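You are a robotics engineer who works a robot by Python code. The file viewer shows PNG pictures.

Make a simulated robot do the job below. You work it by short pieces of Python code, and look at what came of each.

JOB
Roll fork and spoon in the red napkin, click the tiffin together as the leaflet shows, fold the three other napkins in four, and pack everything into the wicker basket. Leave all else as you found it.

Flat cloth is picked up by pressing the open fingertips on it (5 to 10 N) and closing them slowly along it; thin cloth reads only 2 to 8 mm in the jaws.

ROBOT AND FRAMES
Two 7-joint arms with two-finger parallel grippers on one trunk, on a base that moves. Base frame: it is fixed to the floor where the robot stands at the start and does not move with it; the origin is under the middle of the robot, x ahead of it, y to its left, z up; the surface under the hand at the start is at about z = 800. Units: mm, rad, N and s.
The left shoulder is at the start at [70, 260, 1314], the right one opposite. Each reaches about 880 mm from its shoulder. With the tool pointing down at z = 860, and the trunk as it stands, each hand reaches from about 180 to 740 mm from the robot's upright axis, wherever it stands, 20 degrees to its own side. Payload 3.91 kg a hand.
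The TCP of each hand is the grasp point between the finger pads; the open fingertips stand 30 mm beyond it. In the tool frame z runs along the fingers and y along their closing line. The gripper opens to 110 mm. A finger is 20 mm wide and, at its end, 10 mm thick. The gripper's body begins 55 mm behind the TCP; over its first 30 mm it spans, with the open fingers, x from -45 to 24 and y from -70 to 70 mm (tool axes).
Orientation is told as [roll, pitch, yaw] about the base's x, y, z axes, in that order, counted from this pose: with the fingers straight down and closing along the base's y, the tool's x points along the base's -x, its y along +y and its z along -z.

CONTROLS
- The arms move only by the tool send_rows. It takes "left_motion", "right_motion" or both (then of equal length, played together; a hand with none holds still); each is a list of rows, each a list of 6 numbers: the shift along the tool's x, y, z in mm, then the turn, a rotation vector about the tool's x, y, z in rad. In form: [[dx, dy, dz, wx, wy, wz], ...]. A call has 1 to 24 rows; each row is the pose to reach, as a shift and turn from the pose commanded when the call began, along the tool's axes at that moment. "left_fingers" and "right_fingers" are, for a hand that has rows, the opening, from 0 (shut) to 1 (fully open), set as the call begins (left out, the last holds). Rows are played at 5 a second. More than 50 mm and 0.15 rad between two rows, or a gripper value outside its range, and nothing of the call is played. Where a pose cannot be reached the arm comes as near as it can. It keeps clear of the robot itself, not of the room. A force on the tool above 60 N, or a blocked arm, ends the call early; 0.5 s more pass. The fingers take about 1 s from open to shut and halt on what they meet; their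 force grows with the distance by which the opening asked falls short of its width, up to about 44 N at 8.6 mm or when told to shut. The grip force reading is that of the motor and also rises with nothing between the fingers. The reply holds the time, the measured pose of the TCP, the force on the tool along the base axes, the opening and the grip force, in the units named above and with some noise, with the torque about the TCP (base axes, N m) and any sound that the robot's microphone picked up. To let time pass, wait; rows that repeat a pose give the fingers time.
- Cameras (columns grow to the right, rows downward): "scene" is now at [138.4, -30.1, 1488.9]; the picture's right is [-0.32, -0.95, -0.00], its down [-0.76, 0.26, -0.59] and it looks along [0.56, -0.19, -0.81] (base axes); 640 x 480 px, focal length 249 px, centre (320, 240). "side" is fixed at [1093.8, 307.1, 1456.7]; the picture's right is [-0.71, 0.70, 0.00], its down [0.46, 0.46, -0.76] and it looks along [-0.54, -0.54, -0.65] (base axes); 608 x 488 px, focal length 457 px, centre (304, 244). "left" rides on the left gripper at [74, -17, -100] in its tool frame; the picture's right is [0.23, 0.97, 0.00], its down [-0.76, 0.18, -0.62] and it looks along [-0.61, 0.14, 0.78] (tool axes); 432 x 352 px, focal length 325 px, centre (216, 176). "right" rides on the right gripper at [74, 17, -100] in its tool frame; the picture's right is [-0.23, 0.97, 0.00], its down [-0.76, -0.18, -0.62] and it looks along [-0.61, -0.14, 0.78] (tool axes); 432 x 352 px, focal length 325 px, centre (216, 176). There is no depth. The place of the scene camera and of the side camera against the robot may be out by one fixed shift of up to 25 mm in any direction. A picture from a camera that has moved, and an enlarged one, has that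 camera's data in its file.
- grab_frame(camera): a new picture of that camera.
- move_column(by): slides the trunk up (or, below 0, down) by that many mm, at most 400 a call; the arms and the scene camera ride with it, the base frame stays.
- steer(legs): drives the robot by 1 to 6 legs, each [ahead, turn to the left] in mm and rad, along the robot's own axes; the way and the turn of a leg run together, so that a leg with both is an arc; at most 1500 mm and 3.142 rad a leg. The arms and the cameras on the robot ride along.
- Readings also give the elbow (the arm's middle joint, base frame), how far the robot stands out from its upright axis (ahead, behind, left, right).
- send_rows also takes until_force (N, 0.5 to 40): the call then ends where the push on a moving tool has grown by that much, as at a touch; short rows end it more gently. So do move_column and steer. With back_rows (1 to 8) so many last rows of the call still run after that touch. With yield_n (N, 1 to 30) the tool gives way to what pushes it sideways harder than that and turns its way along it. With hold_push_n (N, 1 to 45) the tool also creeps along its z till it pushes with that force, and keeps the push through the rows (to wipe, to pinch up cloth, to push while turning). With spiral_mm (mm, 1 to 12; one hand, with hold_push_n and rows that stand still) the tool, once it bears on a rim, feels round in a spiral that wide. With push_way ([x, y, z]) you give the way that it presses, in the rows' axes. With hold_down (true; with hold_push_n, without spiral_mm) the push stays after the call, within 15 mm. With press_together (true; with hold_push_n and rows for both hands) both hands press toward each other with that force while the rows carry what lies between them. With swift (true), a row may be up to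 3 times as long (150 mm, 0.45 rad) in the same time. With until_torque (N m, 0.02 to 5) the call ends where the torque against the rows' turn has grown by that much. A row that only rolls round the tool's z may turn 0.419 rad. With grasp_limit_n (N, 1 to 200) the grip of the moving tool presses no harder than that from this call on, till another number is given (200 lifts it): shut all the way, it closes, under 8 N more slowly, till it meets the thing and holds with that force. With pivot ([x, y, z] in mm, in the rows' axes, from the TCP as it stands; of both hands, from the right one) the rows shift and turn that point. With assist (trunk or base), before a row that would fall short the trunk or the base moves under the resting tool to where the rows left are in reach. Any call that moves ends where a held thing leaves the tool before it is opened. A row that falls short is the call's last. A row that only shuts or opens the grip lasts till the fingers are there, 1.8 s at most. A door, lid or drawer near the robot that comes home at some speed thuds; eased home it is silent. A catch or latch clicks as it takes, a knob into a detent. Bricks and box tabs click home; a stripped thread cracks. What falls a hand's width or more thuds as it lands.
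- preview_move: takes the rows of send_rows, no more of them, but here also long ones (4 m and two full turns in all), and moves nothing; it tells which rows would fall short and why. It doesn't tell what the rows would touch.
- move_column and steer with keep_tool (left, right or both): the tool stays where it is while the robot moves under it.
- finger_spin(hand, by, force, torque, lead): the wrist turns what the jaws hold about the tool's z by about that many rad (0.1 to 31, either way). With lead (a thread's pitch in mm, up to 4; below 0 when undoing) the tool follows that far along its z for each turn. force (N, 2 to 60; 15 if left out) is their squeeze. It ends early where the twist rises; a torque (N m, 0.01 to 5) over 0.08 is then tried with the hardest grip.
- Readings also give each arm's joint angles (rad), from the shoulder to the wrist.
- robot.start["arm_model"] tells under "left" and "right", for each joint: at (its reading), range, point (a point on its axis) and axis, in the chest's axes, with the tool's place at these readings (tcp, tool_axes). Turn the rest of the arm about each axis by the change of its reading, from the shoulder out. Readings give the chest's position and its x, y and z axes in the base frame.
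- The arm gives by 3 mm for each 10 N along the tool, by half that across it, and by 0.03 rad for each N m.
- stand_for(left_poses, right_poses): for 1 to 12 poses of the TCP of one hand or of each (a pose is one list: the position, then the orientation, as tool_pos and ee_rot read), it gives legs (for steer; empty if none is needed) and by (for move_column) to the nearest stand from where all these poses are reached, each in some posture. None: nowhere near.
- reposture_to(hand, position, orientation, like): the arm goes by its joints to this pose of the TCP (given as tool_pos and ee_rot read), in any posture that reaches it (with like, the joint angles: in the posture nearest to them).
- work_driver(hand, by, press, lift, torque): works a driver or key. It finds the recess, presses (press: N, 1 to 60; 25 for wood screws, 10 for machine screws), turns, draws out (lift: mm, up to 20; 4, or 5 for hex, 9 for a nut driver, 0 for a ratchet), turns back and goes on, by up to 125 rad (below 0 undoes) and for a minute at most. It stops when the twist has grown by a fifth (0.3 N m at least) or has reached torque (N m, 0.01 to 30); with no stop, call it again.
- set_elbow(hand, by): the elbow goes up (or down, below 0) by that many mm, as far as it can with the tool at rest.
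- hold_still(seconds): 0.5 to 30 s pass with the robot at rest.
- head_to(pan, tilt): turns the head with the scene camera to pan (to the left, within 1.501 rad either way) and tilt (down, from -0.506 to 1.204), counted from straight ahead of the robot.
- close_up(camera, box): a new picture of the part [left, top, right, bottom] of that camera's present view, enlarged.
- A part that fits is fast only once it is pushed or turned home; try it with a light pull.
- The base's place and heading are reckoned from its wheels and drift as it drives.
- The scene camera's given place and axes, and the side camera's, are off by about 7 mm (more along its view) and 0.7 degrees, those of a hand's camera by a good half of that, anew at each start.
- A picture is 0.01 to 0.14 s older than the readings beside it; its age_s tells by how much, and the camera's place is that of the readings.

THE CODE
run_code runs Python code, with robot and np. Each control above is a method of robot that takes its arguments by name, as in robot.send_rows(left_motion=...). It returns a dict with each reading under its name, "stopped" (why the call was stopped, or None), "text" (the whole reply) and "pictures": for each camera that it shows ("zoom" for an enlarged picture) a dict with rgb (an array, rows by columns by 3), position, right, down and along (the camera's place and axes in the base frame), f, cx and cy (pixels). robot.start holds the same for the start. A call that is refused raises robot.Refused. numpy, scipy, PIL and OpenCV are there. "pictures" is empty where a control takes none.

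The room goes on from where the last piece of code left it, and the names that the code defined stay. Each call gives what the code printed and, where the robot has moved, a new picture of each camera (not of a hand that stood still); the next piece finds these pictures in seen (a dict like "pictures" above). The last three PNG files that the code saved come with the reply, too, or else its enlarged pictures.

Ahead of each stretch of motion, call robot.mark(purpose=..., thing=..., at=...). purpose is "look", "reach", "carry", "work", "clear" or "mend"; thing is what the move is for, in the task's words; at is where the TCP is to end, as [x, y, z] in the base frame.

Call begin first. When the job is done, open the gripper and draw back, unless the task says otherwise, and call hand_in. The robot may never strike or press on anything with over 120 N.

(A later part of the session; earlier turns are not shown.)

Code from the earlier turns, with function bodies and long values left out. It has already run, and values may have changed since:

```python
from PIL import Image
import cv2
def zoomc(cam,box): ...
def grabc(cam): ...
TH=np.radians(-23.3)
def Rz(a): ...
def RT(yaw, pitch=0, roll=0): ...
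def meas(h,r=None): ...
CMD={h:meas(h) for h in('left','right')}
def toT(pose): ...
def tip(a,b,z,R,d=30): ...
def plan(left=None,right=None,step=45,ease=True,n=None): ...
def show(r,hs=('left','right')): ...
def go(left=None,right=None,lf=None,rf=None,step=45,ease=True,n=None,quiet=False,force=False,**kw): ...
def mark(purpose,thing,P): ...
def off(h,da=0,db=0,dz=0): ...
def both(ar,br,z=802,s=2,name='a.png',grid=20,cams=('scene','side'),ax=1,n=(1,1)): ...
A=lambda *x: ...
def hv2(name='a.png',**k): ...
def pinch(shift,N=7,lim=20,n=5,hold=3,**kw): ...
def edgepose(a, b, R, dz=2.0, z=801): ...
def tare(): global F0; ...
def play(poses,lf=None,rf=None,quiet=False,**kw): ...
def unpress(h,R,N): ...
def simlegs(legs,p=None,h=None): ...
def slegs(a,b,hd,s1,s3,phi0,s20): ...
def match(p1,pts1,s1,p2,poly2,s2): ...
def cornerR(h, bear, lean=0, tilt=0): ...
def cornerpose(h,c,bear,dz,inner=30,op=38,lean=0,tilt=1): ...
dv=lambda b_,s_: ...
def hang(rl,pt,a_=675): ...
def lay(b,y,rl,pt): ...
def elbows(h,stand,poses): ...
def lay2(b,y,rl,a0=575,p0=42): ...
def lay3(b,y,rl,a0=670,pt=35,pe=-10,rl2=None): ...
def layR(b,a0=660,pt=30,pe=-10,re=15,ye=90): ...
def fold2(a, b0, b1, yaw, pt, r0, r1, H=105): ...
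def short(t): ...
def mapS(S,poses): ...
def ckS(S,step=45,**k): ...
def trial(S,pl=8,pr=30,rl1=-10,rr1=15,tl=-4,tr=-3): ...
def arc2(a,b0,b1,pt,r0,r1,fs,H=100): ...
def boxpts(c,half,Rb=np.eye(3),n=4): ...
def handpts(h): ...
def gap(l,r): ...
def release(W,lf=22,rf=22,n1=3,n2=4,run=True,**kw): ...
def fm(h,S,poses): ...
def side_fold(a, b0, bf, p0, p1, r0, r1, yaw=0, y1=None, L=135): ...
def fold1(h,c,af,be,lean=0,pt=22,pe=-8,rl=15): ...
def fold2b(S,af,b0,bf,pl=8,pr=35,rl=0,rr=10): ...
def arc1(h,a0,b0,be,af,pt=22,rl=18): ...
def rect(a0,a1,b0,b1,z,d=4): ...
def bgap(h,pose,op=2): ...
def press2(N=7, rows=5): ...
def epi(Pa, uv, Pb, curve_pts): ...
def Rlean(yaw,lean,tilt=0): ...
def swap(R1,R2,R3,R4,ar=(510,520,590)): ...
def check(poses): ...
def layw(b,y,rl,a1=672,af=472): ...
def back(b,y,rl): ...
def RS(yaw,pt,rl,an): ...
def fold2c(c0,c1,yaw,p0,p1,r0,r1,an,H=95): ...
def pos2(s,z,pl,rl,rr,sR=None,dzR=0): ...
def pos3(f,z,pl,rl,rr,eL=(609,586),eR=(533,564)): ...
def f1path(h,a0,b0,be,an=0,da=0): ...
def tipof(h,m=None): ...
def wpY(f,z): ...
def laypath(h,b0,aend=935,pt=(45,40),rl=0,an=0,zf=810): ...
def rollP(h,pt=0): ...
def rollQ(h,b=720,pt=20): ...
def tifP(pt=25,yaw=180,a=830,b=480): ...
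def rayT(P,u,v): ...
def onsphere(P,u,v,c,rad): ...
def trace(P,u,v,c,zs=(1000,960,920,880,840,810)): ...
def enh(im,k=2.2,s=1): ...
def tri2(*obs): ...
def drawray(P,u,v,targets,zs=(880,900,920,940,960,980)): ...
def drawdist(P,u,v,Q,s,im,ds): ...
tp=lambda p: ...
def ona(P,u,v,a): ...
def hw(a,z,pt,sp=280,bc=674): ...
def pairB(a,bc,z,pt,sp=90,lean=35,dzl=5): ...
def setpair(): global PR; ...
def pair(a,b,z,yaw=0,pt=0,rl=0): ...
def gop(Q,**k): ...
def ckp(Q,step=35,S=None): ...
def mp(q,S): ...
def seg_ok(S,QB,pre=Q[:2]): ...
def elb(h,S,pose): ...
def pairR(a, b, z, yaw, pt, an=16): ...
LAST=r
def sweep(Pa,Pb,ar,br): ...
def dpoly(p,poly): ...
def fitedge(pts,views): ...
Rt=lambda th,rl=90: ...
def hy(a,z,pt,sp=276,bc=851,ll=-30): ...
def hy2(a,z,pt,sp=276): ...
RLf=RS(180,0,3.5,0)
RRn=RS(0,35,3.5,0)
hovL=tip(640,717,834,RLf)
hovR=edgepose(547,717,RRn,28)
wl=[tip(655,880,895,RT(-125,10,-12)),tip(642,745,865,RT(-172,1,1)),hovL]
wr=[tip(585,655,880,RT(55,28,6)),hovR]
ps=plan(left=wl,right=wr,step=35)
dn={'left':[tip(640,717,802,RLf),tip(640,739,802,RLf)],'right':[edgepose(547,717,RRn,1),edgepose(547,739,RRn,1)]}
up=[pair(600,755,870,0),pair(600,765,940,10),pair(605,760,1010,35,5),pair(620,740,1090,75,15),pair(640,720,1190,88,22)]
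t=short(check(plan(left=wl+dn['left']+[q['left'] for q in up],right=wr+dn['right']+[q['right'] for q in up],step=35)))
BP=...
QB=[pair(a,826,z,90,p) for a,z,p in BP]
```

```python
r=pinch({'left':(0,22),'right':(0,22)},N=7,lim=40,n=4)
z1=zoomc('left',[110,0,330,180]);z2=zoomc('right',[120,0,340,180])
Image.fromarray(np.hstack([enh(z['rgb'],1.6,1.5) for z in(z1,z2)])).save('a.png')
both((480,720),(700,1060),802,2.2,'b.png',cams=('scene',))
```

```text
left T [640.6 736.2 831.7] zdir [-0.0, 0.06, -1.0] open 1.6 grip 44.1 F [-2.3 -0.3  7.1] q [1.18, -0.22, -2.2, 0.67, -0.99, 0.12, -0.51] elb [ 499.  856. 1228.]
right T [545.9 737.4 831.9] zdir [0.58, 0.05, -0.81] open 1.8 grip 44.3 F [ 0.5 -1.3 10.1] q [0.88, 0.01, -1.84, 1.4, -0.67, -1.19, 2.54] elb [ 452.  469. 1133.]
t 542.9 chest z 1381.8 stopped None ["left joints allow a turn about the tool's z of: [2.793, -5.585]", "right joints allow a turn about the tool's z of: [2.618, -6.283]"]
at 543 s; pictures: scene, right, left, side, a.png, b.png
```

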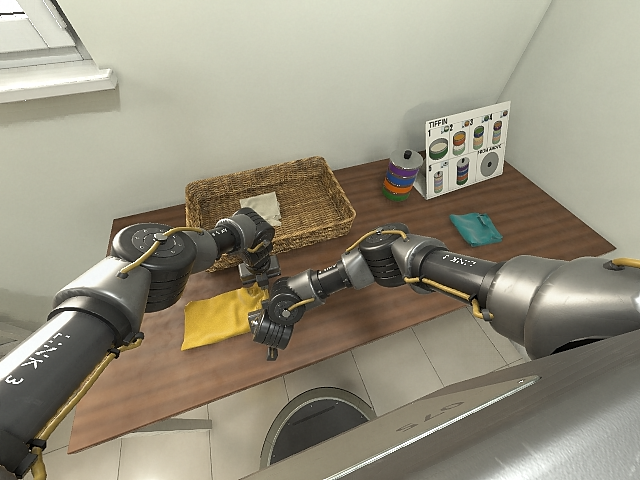

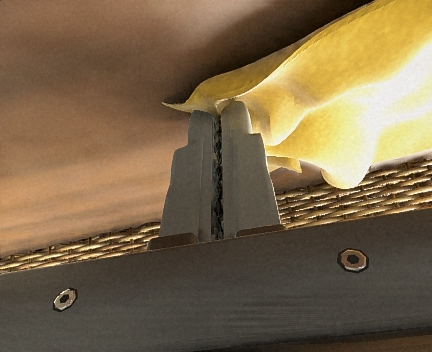

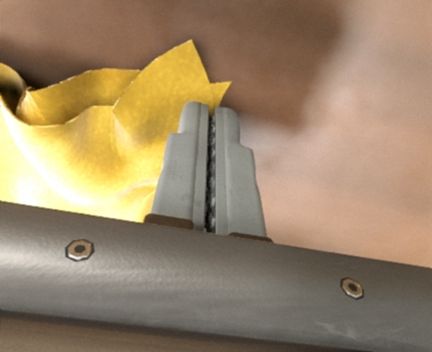

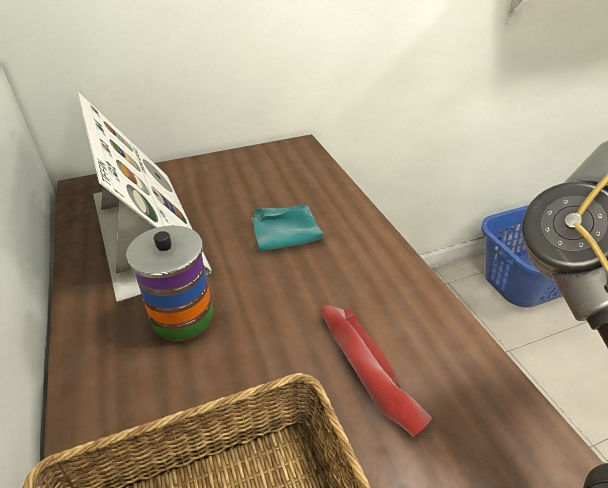

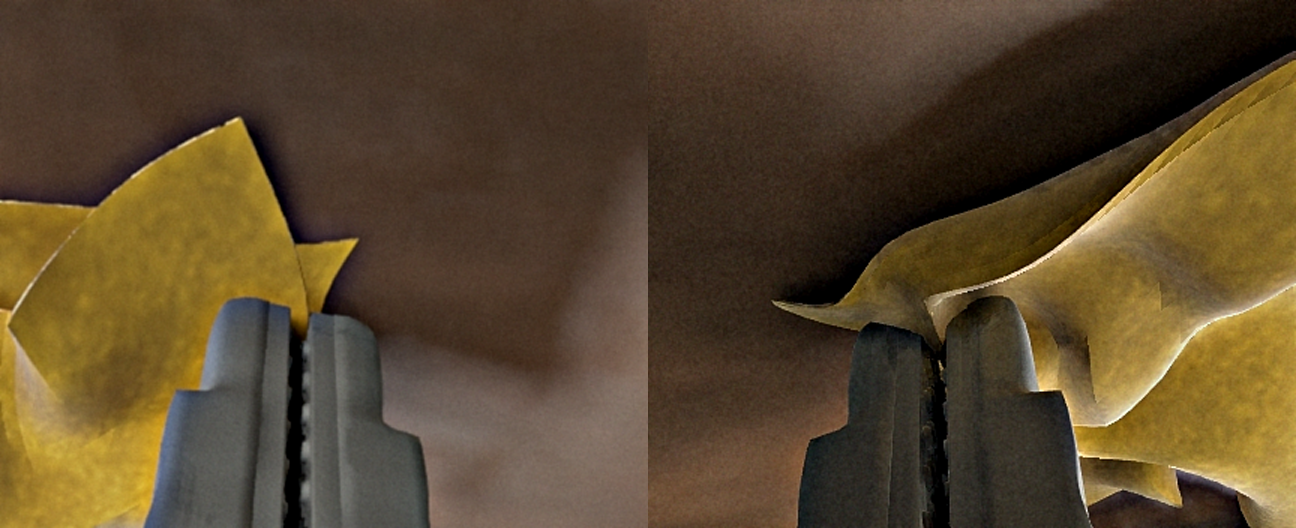

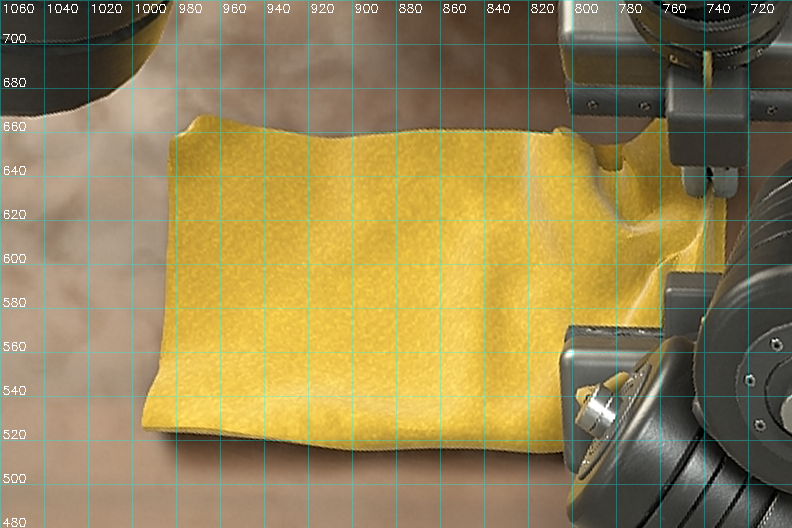

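```python
CMD['left']=(meas('left')[0]-A(0,0,2),Rz(TH)@RLf);CMD['right']=(meas('right')[0]-A(0,0,2),Rz(TH)@RRn)
mark('mend','yellow napkin',(640,712,852))
r=go(left=[off('left',0,-4,12),off('left',0,-24,22)],right=[off('right',1,-4,12),off('right',1,-24,22)],n=3)
z1=zoomc('left',[110,0,330,180]);z2=zoomc('right',[120,0,340,180])
Image.fromarray(np.hstack([enh(z['rgb'],1.6,1.5) for z in(z1,z2)])).save('a.png')
both((480,720),(660,1060),802,2.2,'b.png',cams=('scene',))
```

```text
left T [641.9 714.2 851.1] zdir [0.0, 0.06, -1.0] open 1.6 grip 43.9 F [-1.2  0.4  0. ] q [1.22, -0.26, -2.17, 0.68, -1.03, 0.12, -0.49] elb [ 499.  841. 1241.]
right T [547.8 714.2 851. ] zdir [0.57, 0.05, -0.82] open 1.8 grip 44.0 F [ 1.2  0.8 -0.1] q [0.87, 0.09, -1.75, 1.52, -0.76, -1.24, 2.54] elb [ 453.  437. 1132.]
t 544.1 chest z 1381.6 stopped None ["left joints allow a turn about the tool's z of: [2.793, -5.236]", "right joints allow a turn about the tool's z of: [2.967, -6.283]"]
at 544 s; pictures: scene, right, left, side, a.png, b.png
```

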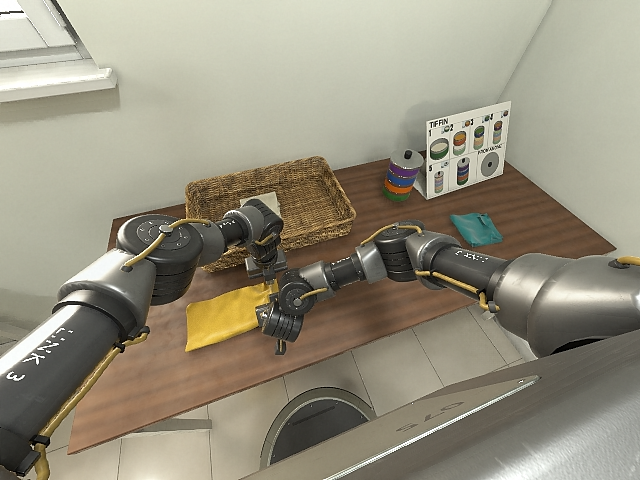

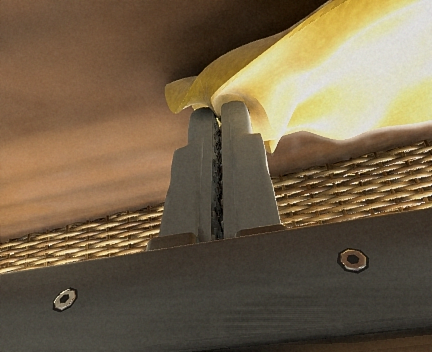

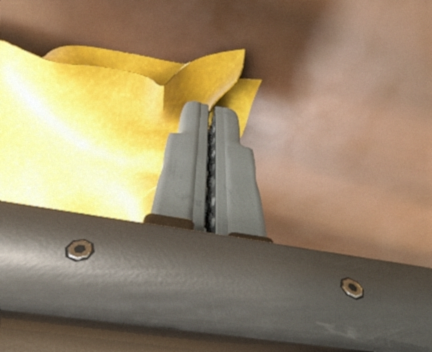

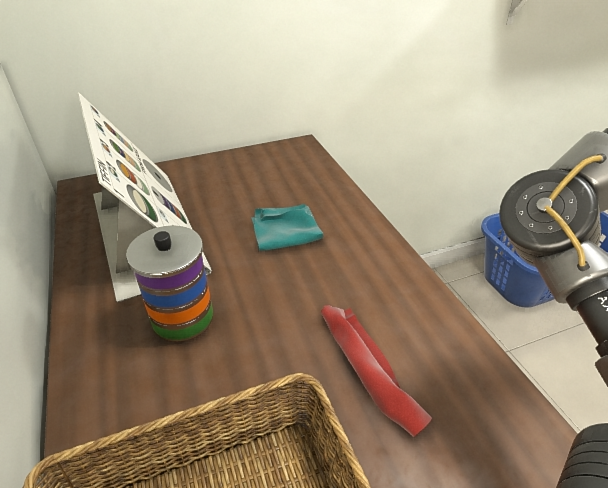

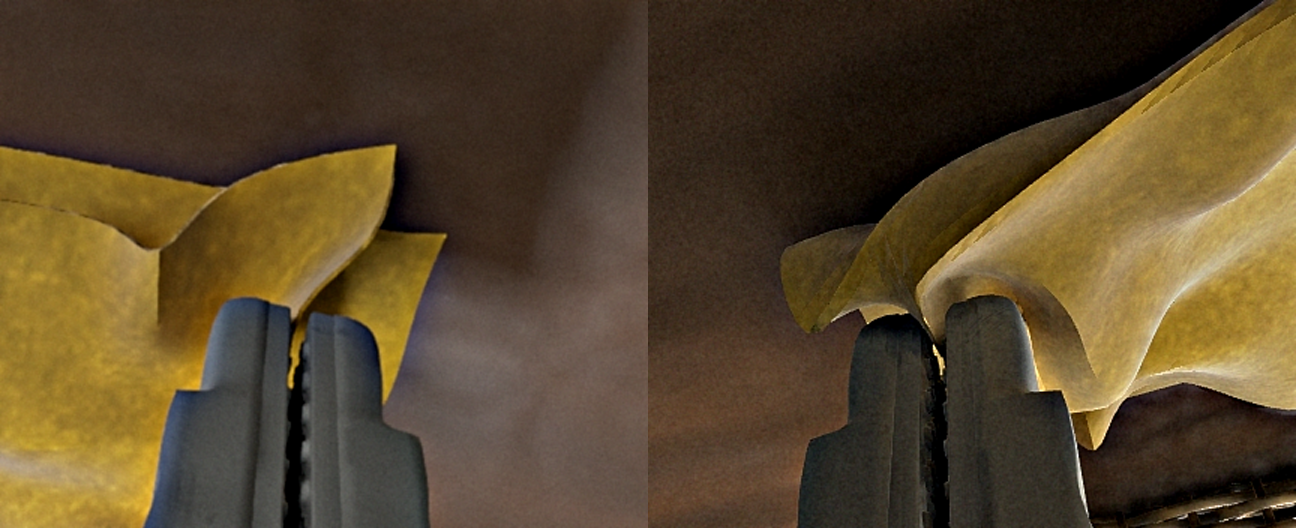

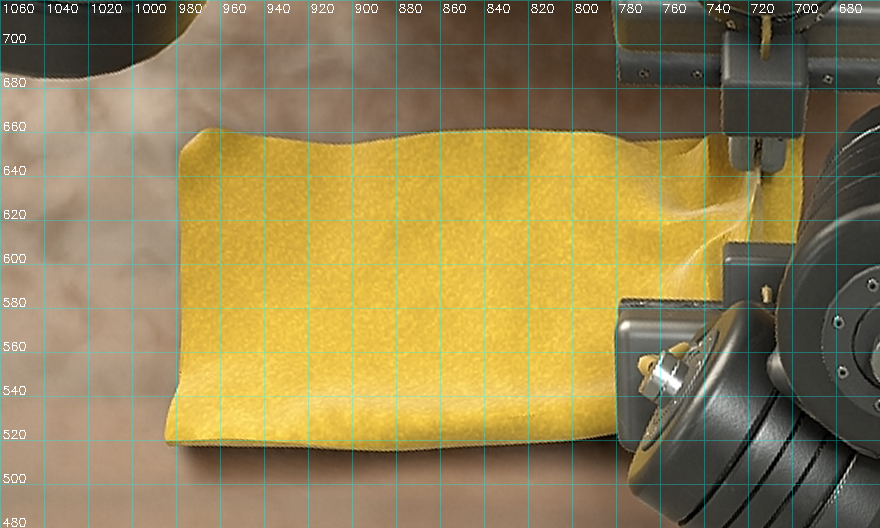

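```python
import inspect
L=grabc('left');R_=grabc('right')
Image.fromarray(np.hstack([cv2.resize(L['rgb'],None,fx=2,fy=2,interpolation=cv2.INTER_CUBIC),cv2.resize(R_['rgb'],None,fx=2,fy=2,interpolation=cv2.INTER_CUBIC)])).save('a.png')
S1=grabc('scene');S2=grabc('side')
Image.fromarray(np.hstack([cv2.resize(S1['rgb'],None,fx=1.5,fy=1.5),cv2.resize(S2['rgb'][:480],None,fx=1.5,fy=1.5)])).save('b.png')
both((480,720),(640,1020),802,2,'c.png',cams=('scene',))
```

```text
at 544 s; pictures: a.png, b.png, c.png
```

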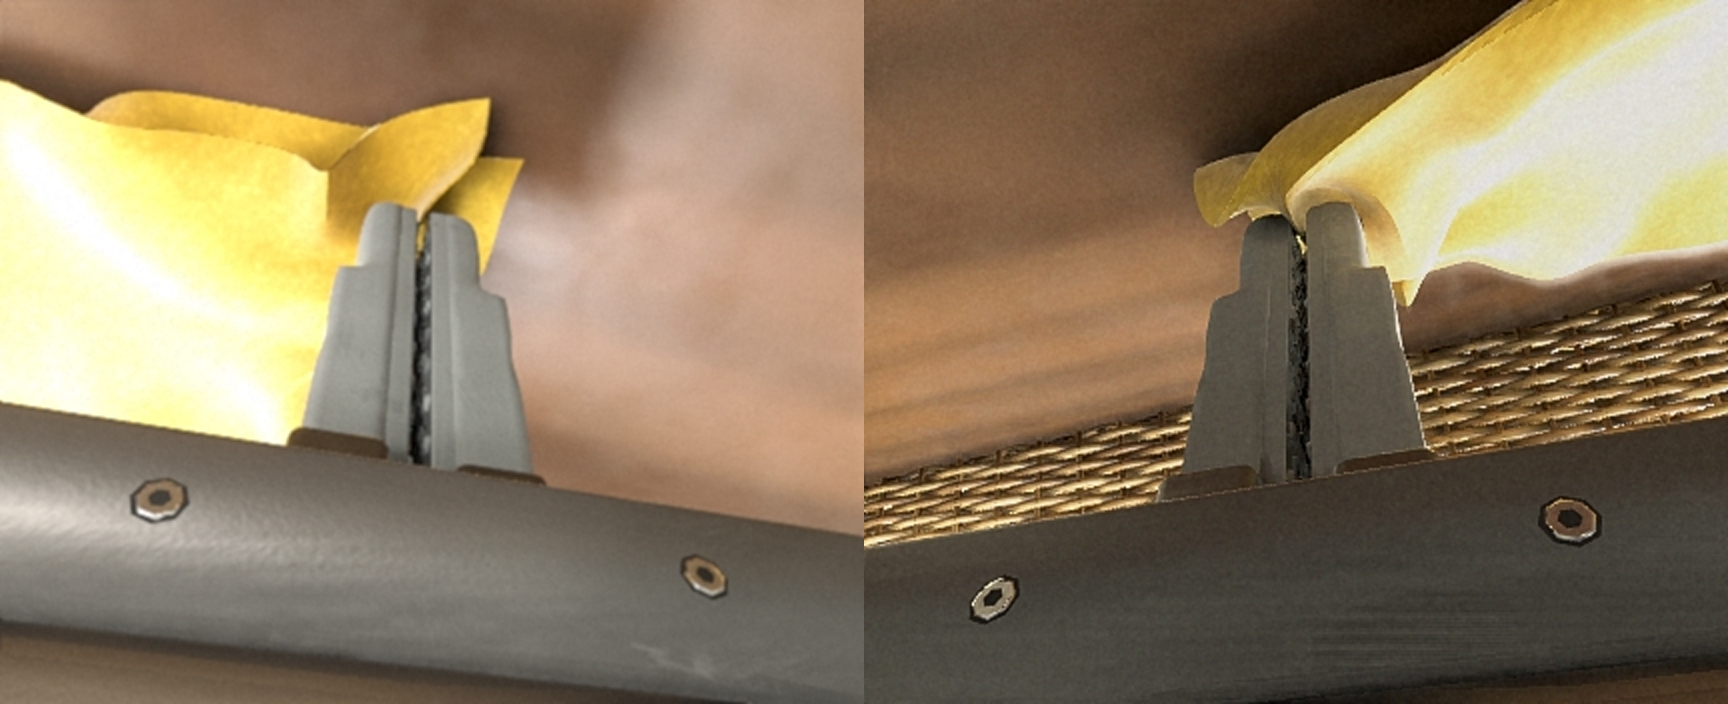

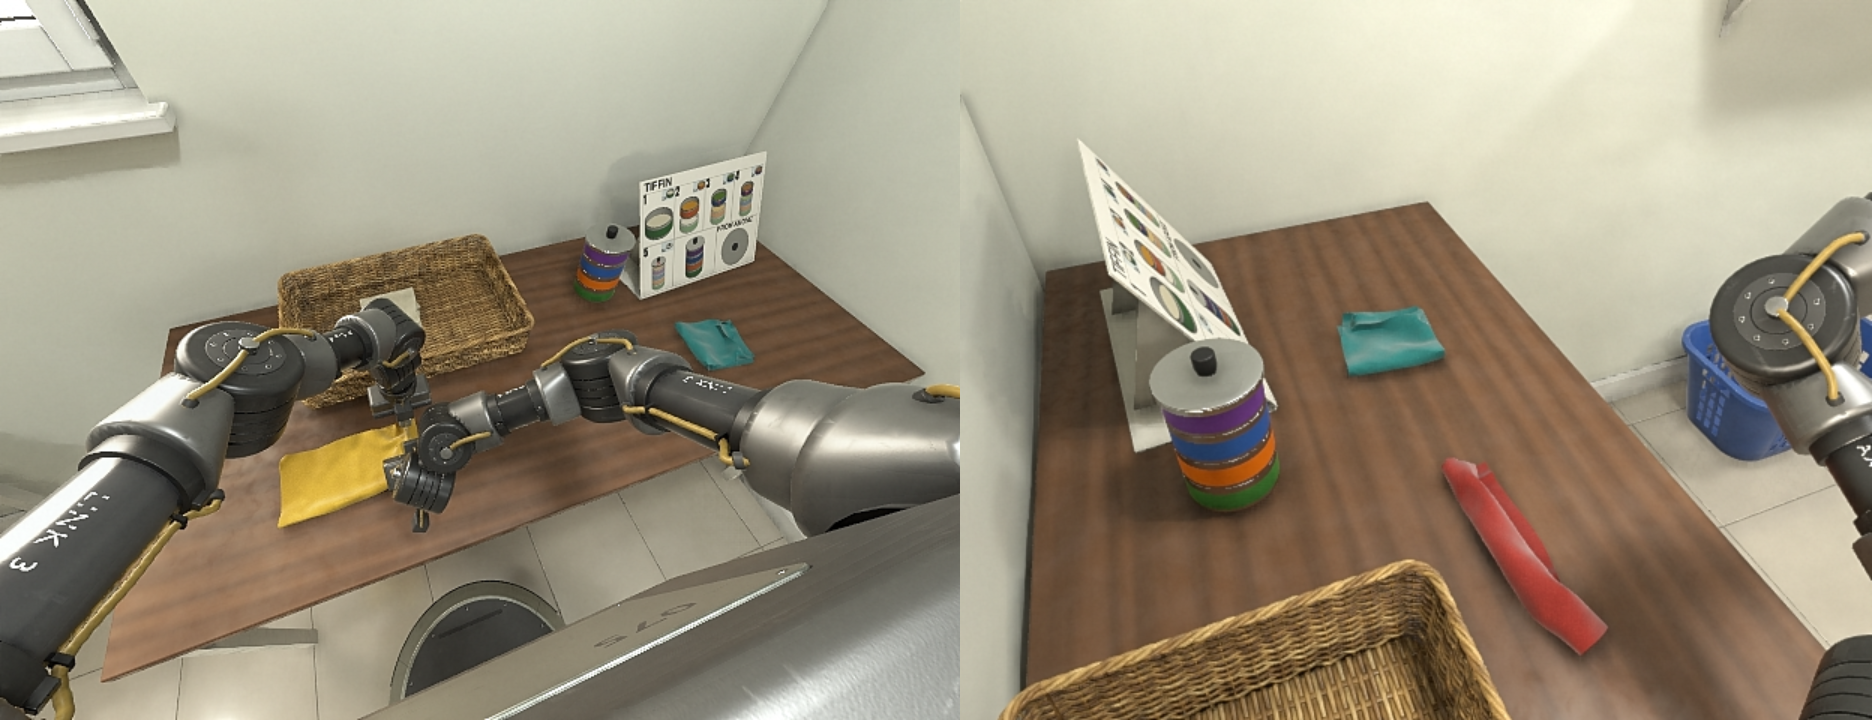

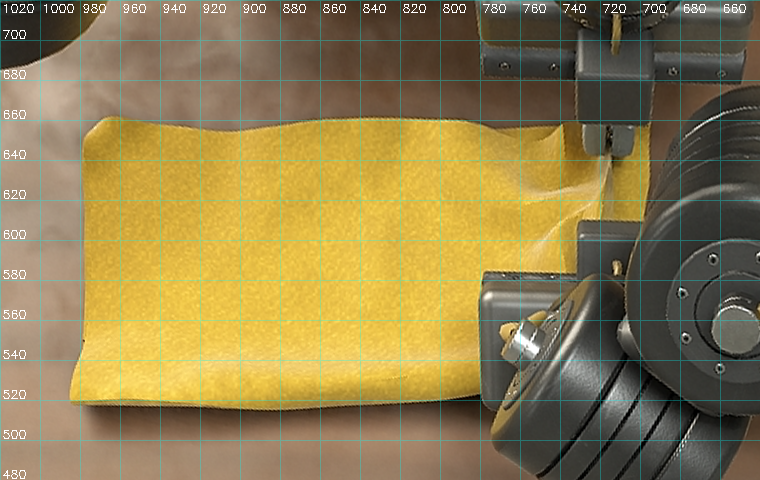

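```python
hv2('a.png',half=70,s=5)
z1=zoomc('left',[120,20,300,167]);z2=zoomc('right',[130,20,310,167])
Image.fromarray(np.hstack([cv2.resize(z1['rgb'],None,fx=2,fy=2),cv2.resize(z2['rgb'],None,fx=2,fy=2)])).save('b.png')
show(LAST)
print(tipof('left'),tipof('right'))
```

```text
left T [641.9 714.2 851.1] zdir [0.0, 0.06, -1.0] open 1.6 grip 43.9 F [-1.2  0.4  0. ] q [1.22, -0.26, -2.17, 0.68, -1.03, 0.12, -0.49] elb [ 499.  841. 1241.]
right T [547.8 714.2 851. ] zdir [0.57, 0.05, -0.82] open 1.8 grip 44.0 F [ 1.2  0.8 -0.1] q [0.87, 0.09, -1.75, 1.52, -0.76, -1.24, 2.54] elb [ 453.  437. 1132.]
t 544.1 chest z 1381.6 stopped None ["left joints allow a turn about the tool's z of: [2.793, -5.236]", "right joints allow a turn about the tool's z of: [2.967, -6.283]"]
[641.9 716.1 821.2] [564.9 715.8 826.4]
at 544 s; pictures: a.png, b.png
```

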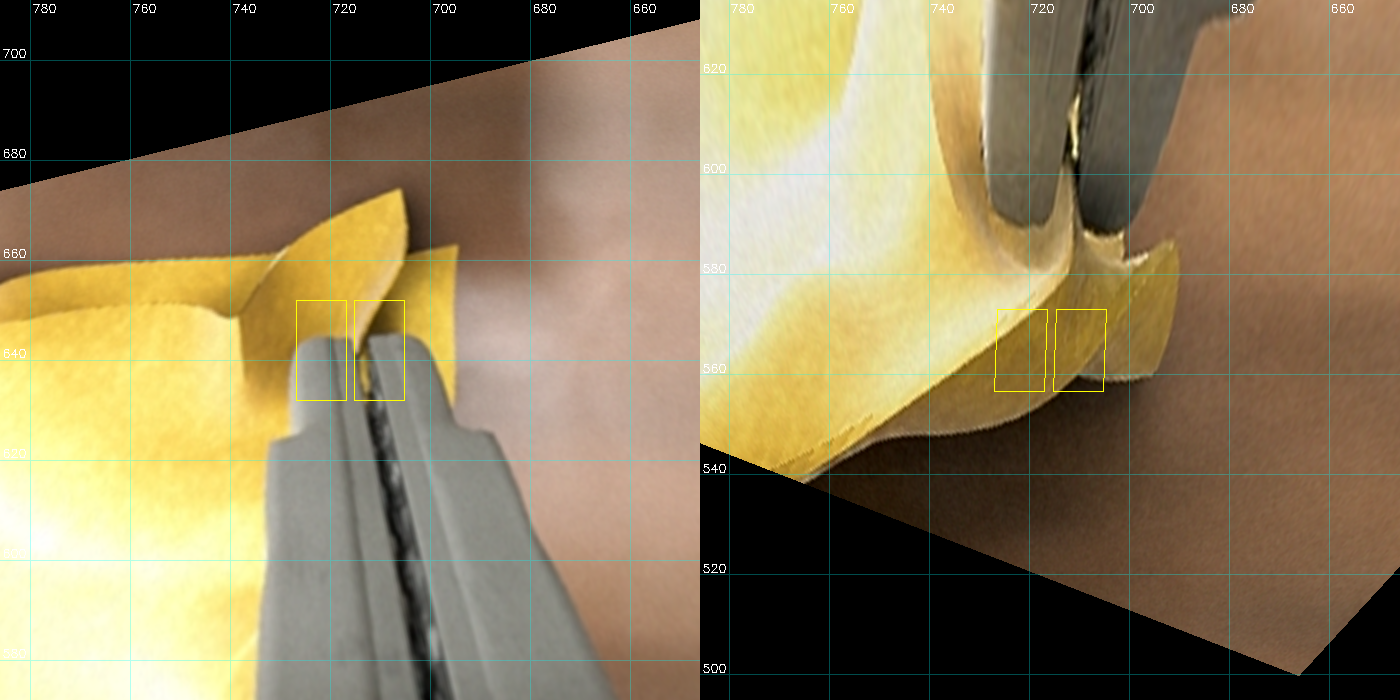

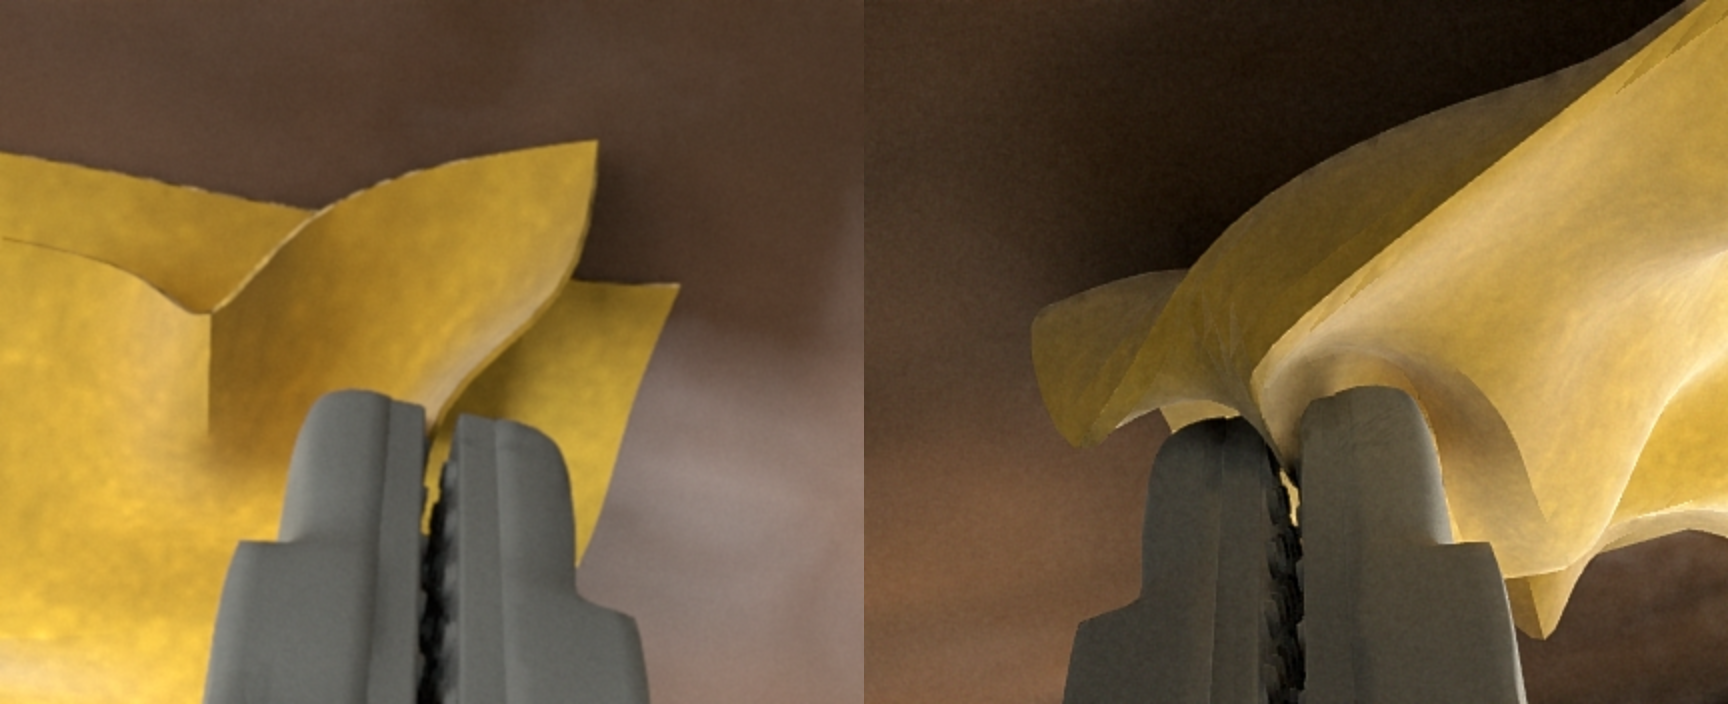

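```python
RLf2=RS(180,0,2,0);RRn2=RS(0,35,1,0)
mark('mend','yellow napkin',(640,724,841))
r=go(left=[tip(642,731,807,RLf2)],right=[edgepose(557,718,RRn2,4.5)],n=3,quiet=True)
r=release({'left':[tip(642,726,810,RLf2),tip(641,724,811,RLf2)],'right':[edgepose(555,720,RRn2,12),edgepose(530,724,RRn2,14)]},lf=38,rf=38,n1=2,n2=2)
hv2('a.png',half=70,s=5)
both((480,720),(640,1020),802,2,'c.png',cams=('scene',))
```

```text
OK [46.3, 47.5, 59.3, 71.4]
left T [641.5 722.5 840.3] zdir [-0.0, 0.04, -1.0] open 37.6 grip 0.0 F [ 0.   0.2 -0.1] q [1.2, -0.22, -2.17, 0.7, -1.0, 0.11, -0.5] elb [ 501.  853. 1234.]
right T [520.6 724.5 845. ] zdir [0.57, 0.02, -0.82] open 37.8 grip 0.0 F [-0.1  0.4 -0.2] q [0.79, 0.05, -1.71, 1.51, -0.84, -1.34, 2.55] elb [ 434.  454. 1112.]
t 547.1 chest z 1381.9 stopped None ["left joints allow a turn about the tool's z of: [2.793, -5.411]", "right joints allow a turn about the tool's z of: [2.967, -6.283]"]
at 547 s; pictures: scene, right, left, side, a.png, c.png
```

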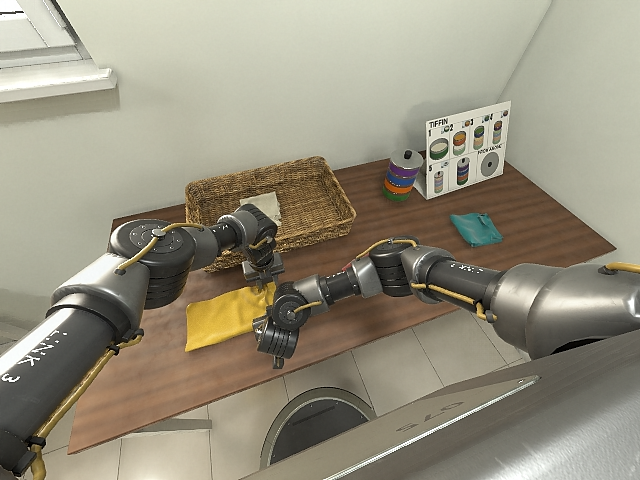

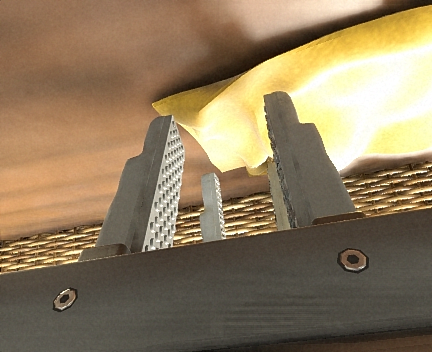

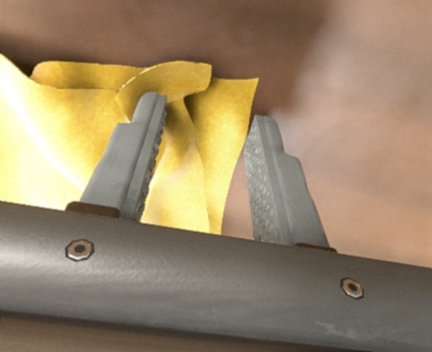

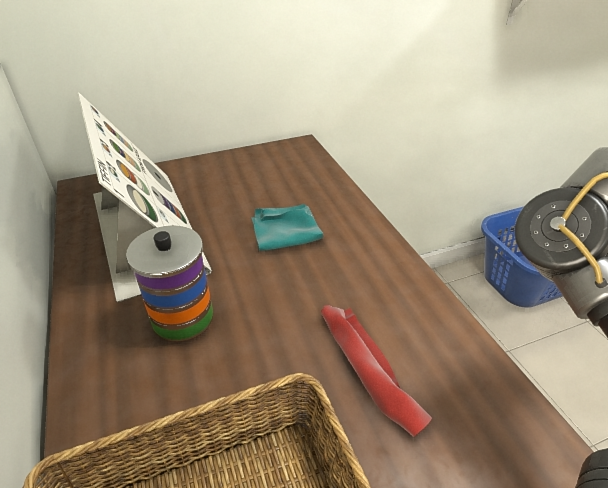

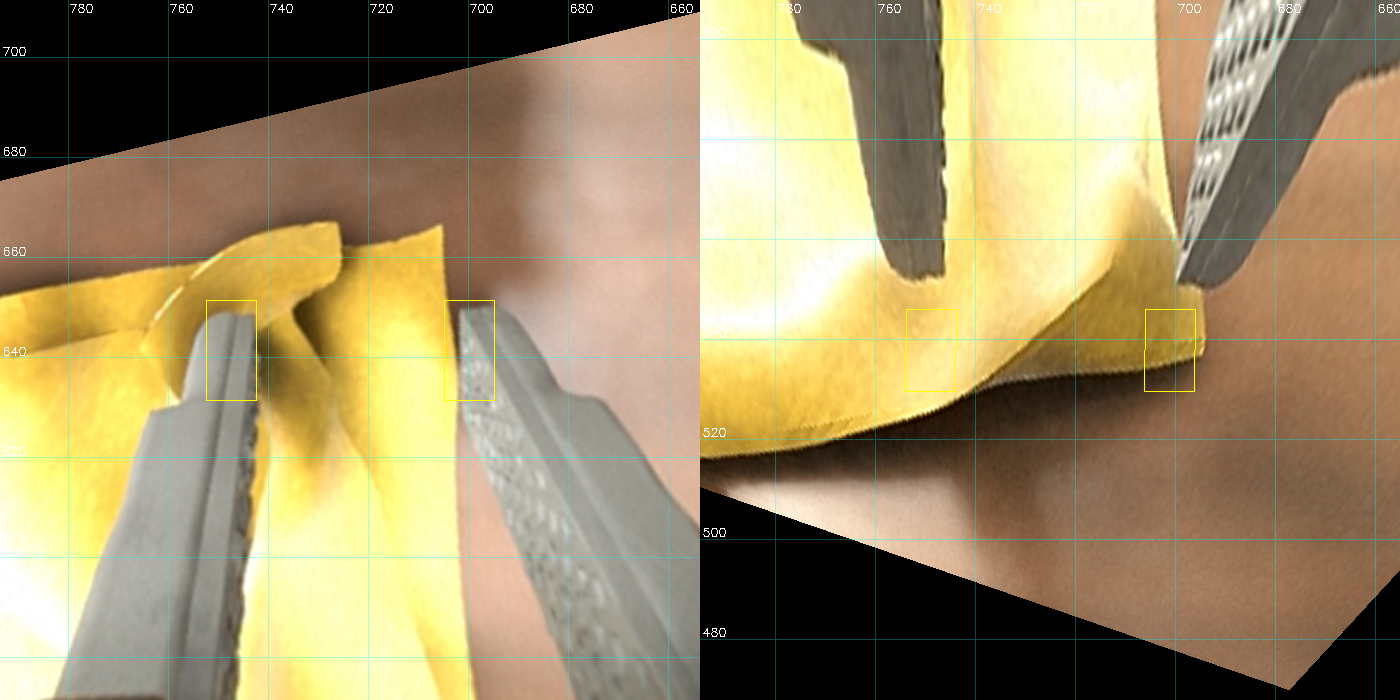

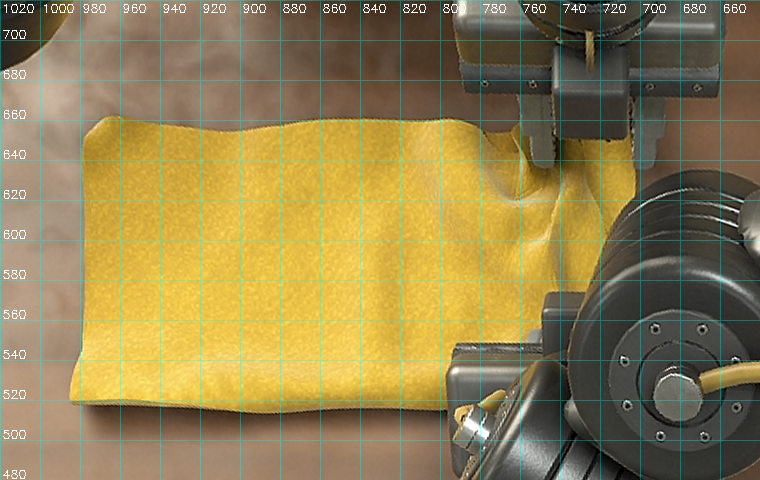

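```python
tare()
mark('reach','yellow napkin',(639,733,833))
r=go(left=[tip(639,732,803.5,RLf2)],right=[edgepose(538,724.5,RRn2,2.5)],rf=32,n=3,quiet=True)
r=press2(7,4)
print(tipof('left'),tipof('right'))
hv2('a.png',half=60,s=5)
```

```text
left T [638.4 731.3 832.1] zdir [0.0, 0.03, -1.0] open 37.6 grip 0.0 F [-0.2  1.1  7.2] q [1.19, -0.2, -2.17, 0.71, -0.98, 0.09, -0.51] elb [ 501.  861. 1229.]
right T [531.3 723.8 832. ] zdir [0.57, 0.01, -0.82] open 31.8 grip 0.6 F [-1.4 -0.   5.9] q [0.83, 0.03, -1.78, 1.44, -0.76, -1.27, 2.53] elb [ 442.  459. 1121.]
t 549.1 chest z 1382.1 stopped None ["left joints allow a turn about the tool's z of: [2.793, -5.411]", "right joints allow a turn about the tool's z of: [2.793, -6.283]"]
{'left': [-0.15, -0.01, 0.02], 'right': [-0.17, -0.03, -0.09]}
[638.5 732.4 802.1] [548.6 724.2 807.4]
at 549 s; pictures: scene, right, left, side, a.png
```

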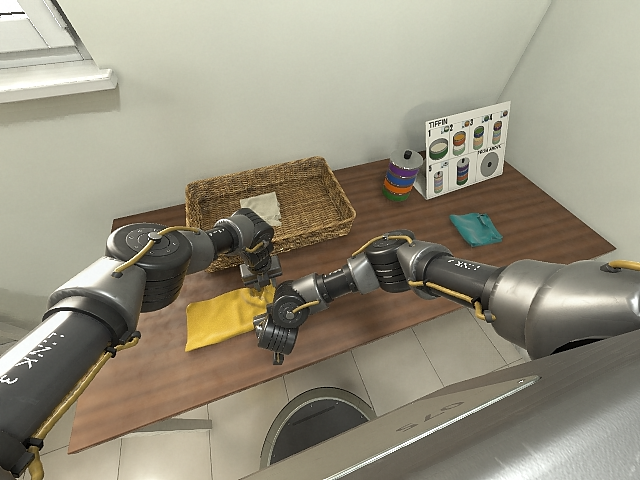

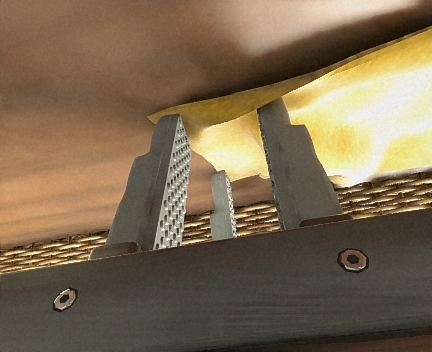

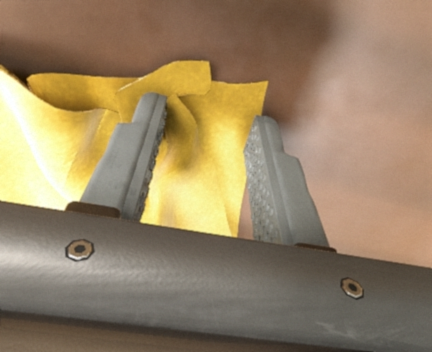

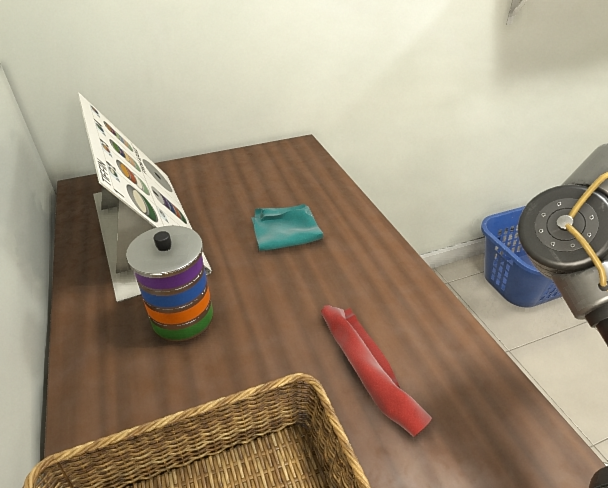

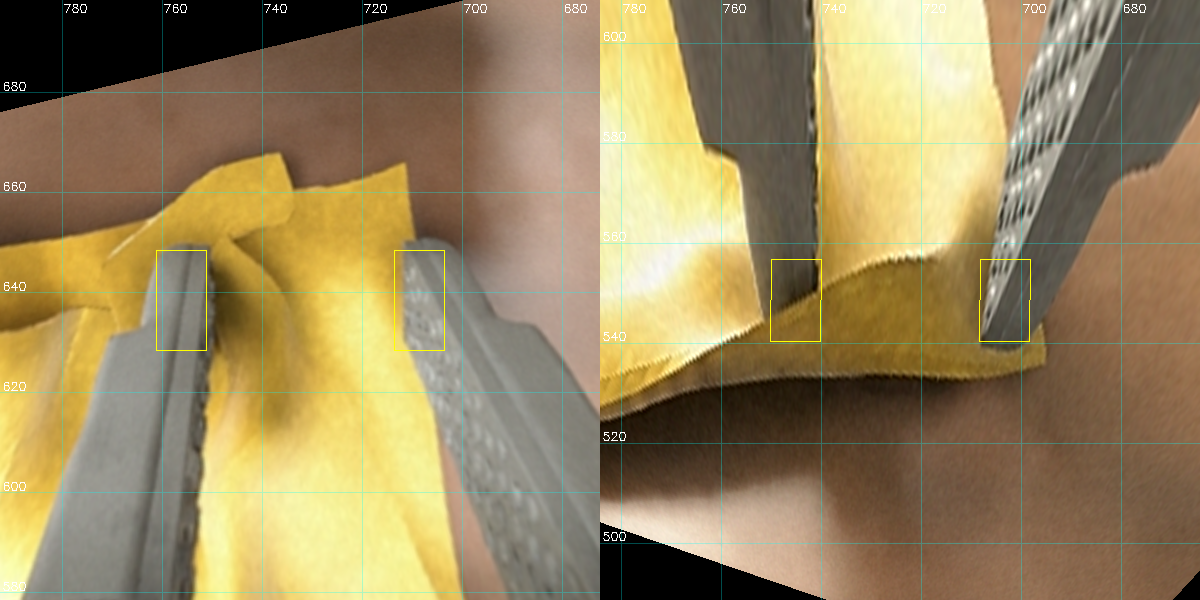

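```python
mark('work','yellow napkin',(639,736,832))
tl=tipof('left');RLf=RS(180,0,4.5,0);RRn=RRn2
ps=plan(left=[tip(tl[0],tl[1]+5,tl[2],RLf)],right=[off('right',0,12)],n=6)
for h in ps: ps[h]+=[ps[h][-1]]*3
r=play(ps,lf=0,rf=0,hold_push_n=7,grasp_limit_n=20)
hv2('a.png',half=60,s=5)
```

```text
left T [638.8 735.3 832.2] zdir [-0.0, 0.08, -1.0] open 1.8 grip 17.9 F [-1.   1.4  7.6] q [1.18, -0.24, -2.2, 0.64, -1.02, 0.12, -0.52] elb [ 496.  847. 1227.]
right T [532.6 735.8 831.7] zdir [0.58, 0.01, -0.82] open 1.8 grip 24.3 F [1.1 0.3 7.2] q [0.82, 0.0, -1.78, 1.41, -0.75, -1.27, 2.52] elb [ 440.  470. 1120.]
t 551.3 chest z 1382.0 stopped None ["left joints allow a turn about the tool's z of: [2.793, -5.585]", "right joints allow a turn about the tool's z of: [2.793, -2.269]"]
at 551 s; pictures: scene, right, left, side, a.png
```

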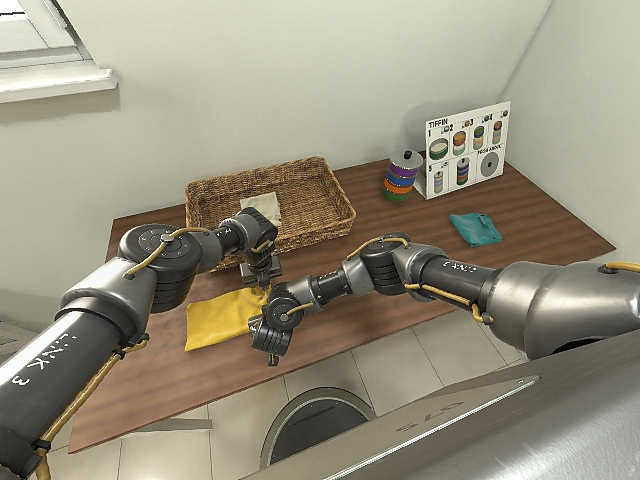

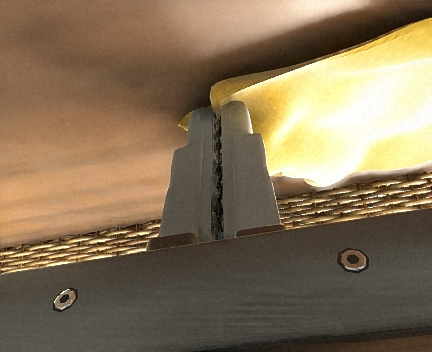

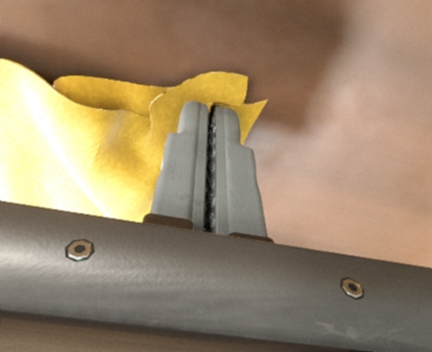

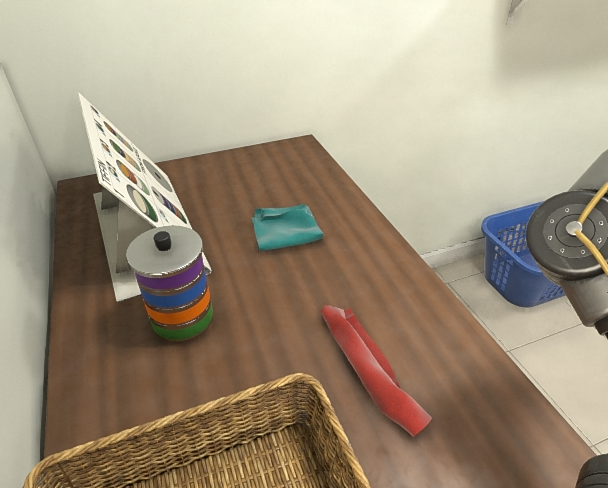

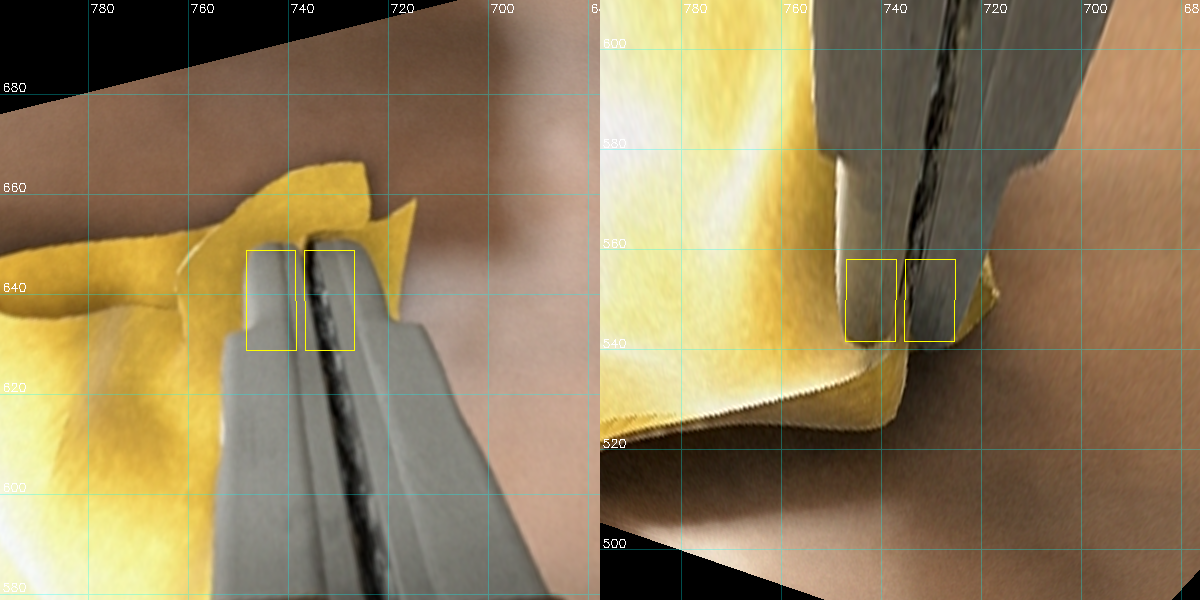

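```python
for h,R in(('left',RLf),('right',RRn)): CMD[h]=(meas(h)[0]-A(0,0,2),Rz(TH)@R)
mark('work','yellow napkin',(639,742,862))
ps=plan(left=[off('left',0,8,32)],right=[off('right',0,8,32)],n=3)
for h in ps: ps[h]=[CMD[h]]+ps[h]
r=play(ps,lf=0,rf=0,grasp_limit_n=40)
z1=zoomc('left',[100,0,320,180]);z2=zoomc('right',[110,0,330,180])
Image.fromarray(np.hstack([cv2.resize(z1['rgb'],None,fx=2,fy=2),cv2.resize(z2['rgb'],None,fx=2,fy=2)])).save('b.png')
both((480,720),(640,1020),802,2,'c.png',cams=('scene',))
```

```text
left T [639.2 743.8 861.5] zdir [-0.0, 0.08, -1.0] open 1.8 grip 17.7 F [0.1 0.3 0.1] q [1.26, -0.15, -2.13, 0.85, -1.06, 0.04, -0.46] elb [ 515.  878. 1253.]
right T [532.5 743.6 860.4] zdir [0.57, 0.01, -0.82] open 1.8 grip 24.2 F [-0.2  0.6 -0.4] q [0.77, 0.01, -1.61, 1.48, -0.88, -1.37, 2.49] elb [ 429.  467. 1109.]
t 552.6 chest z 1381.9 stopped None ["left joints allow a turn about the tool's z of: [2.793, -5.76]", "right joints allow a turn about the tool's z of: [2.793, -6.283]"]
at 553 s; pictures: scene, right, left, side, b.png, c.png
```

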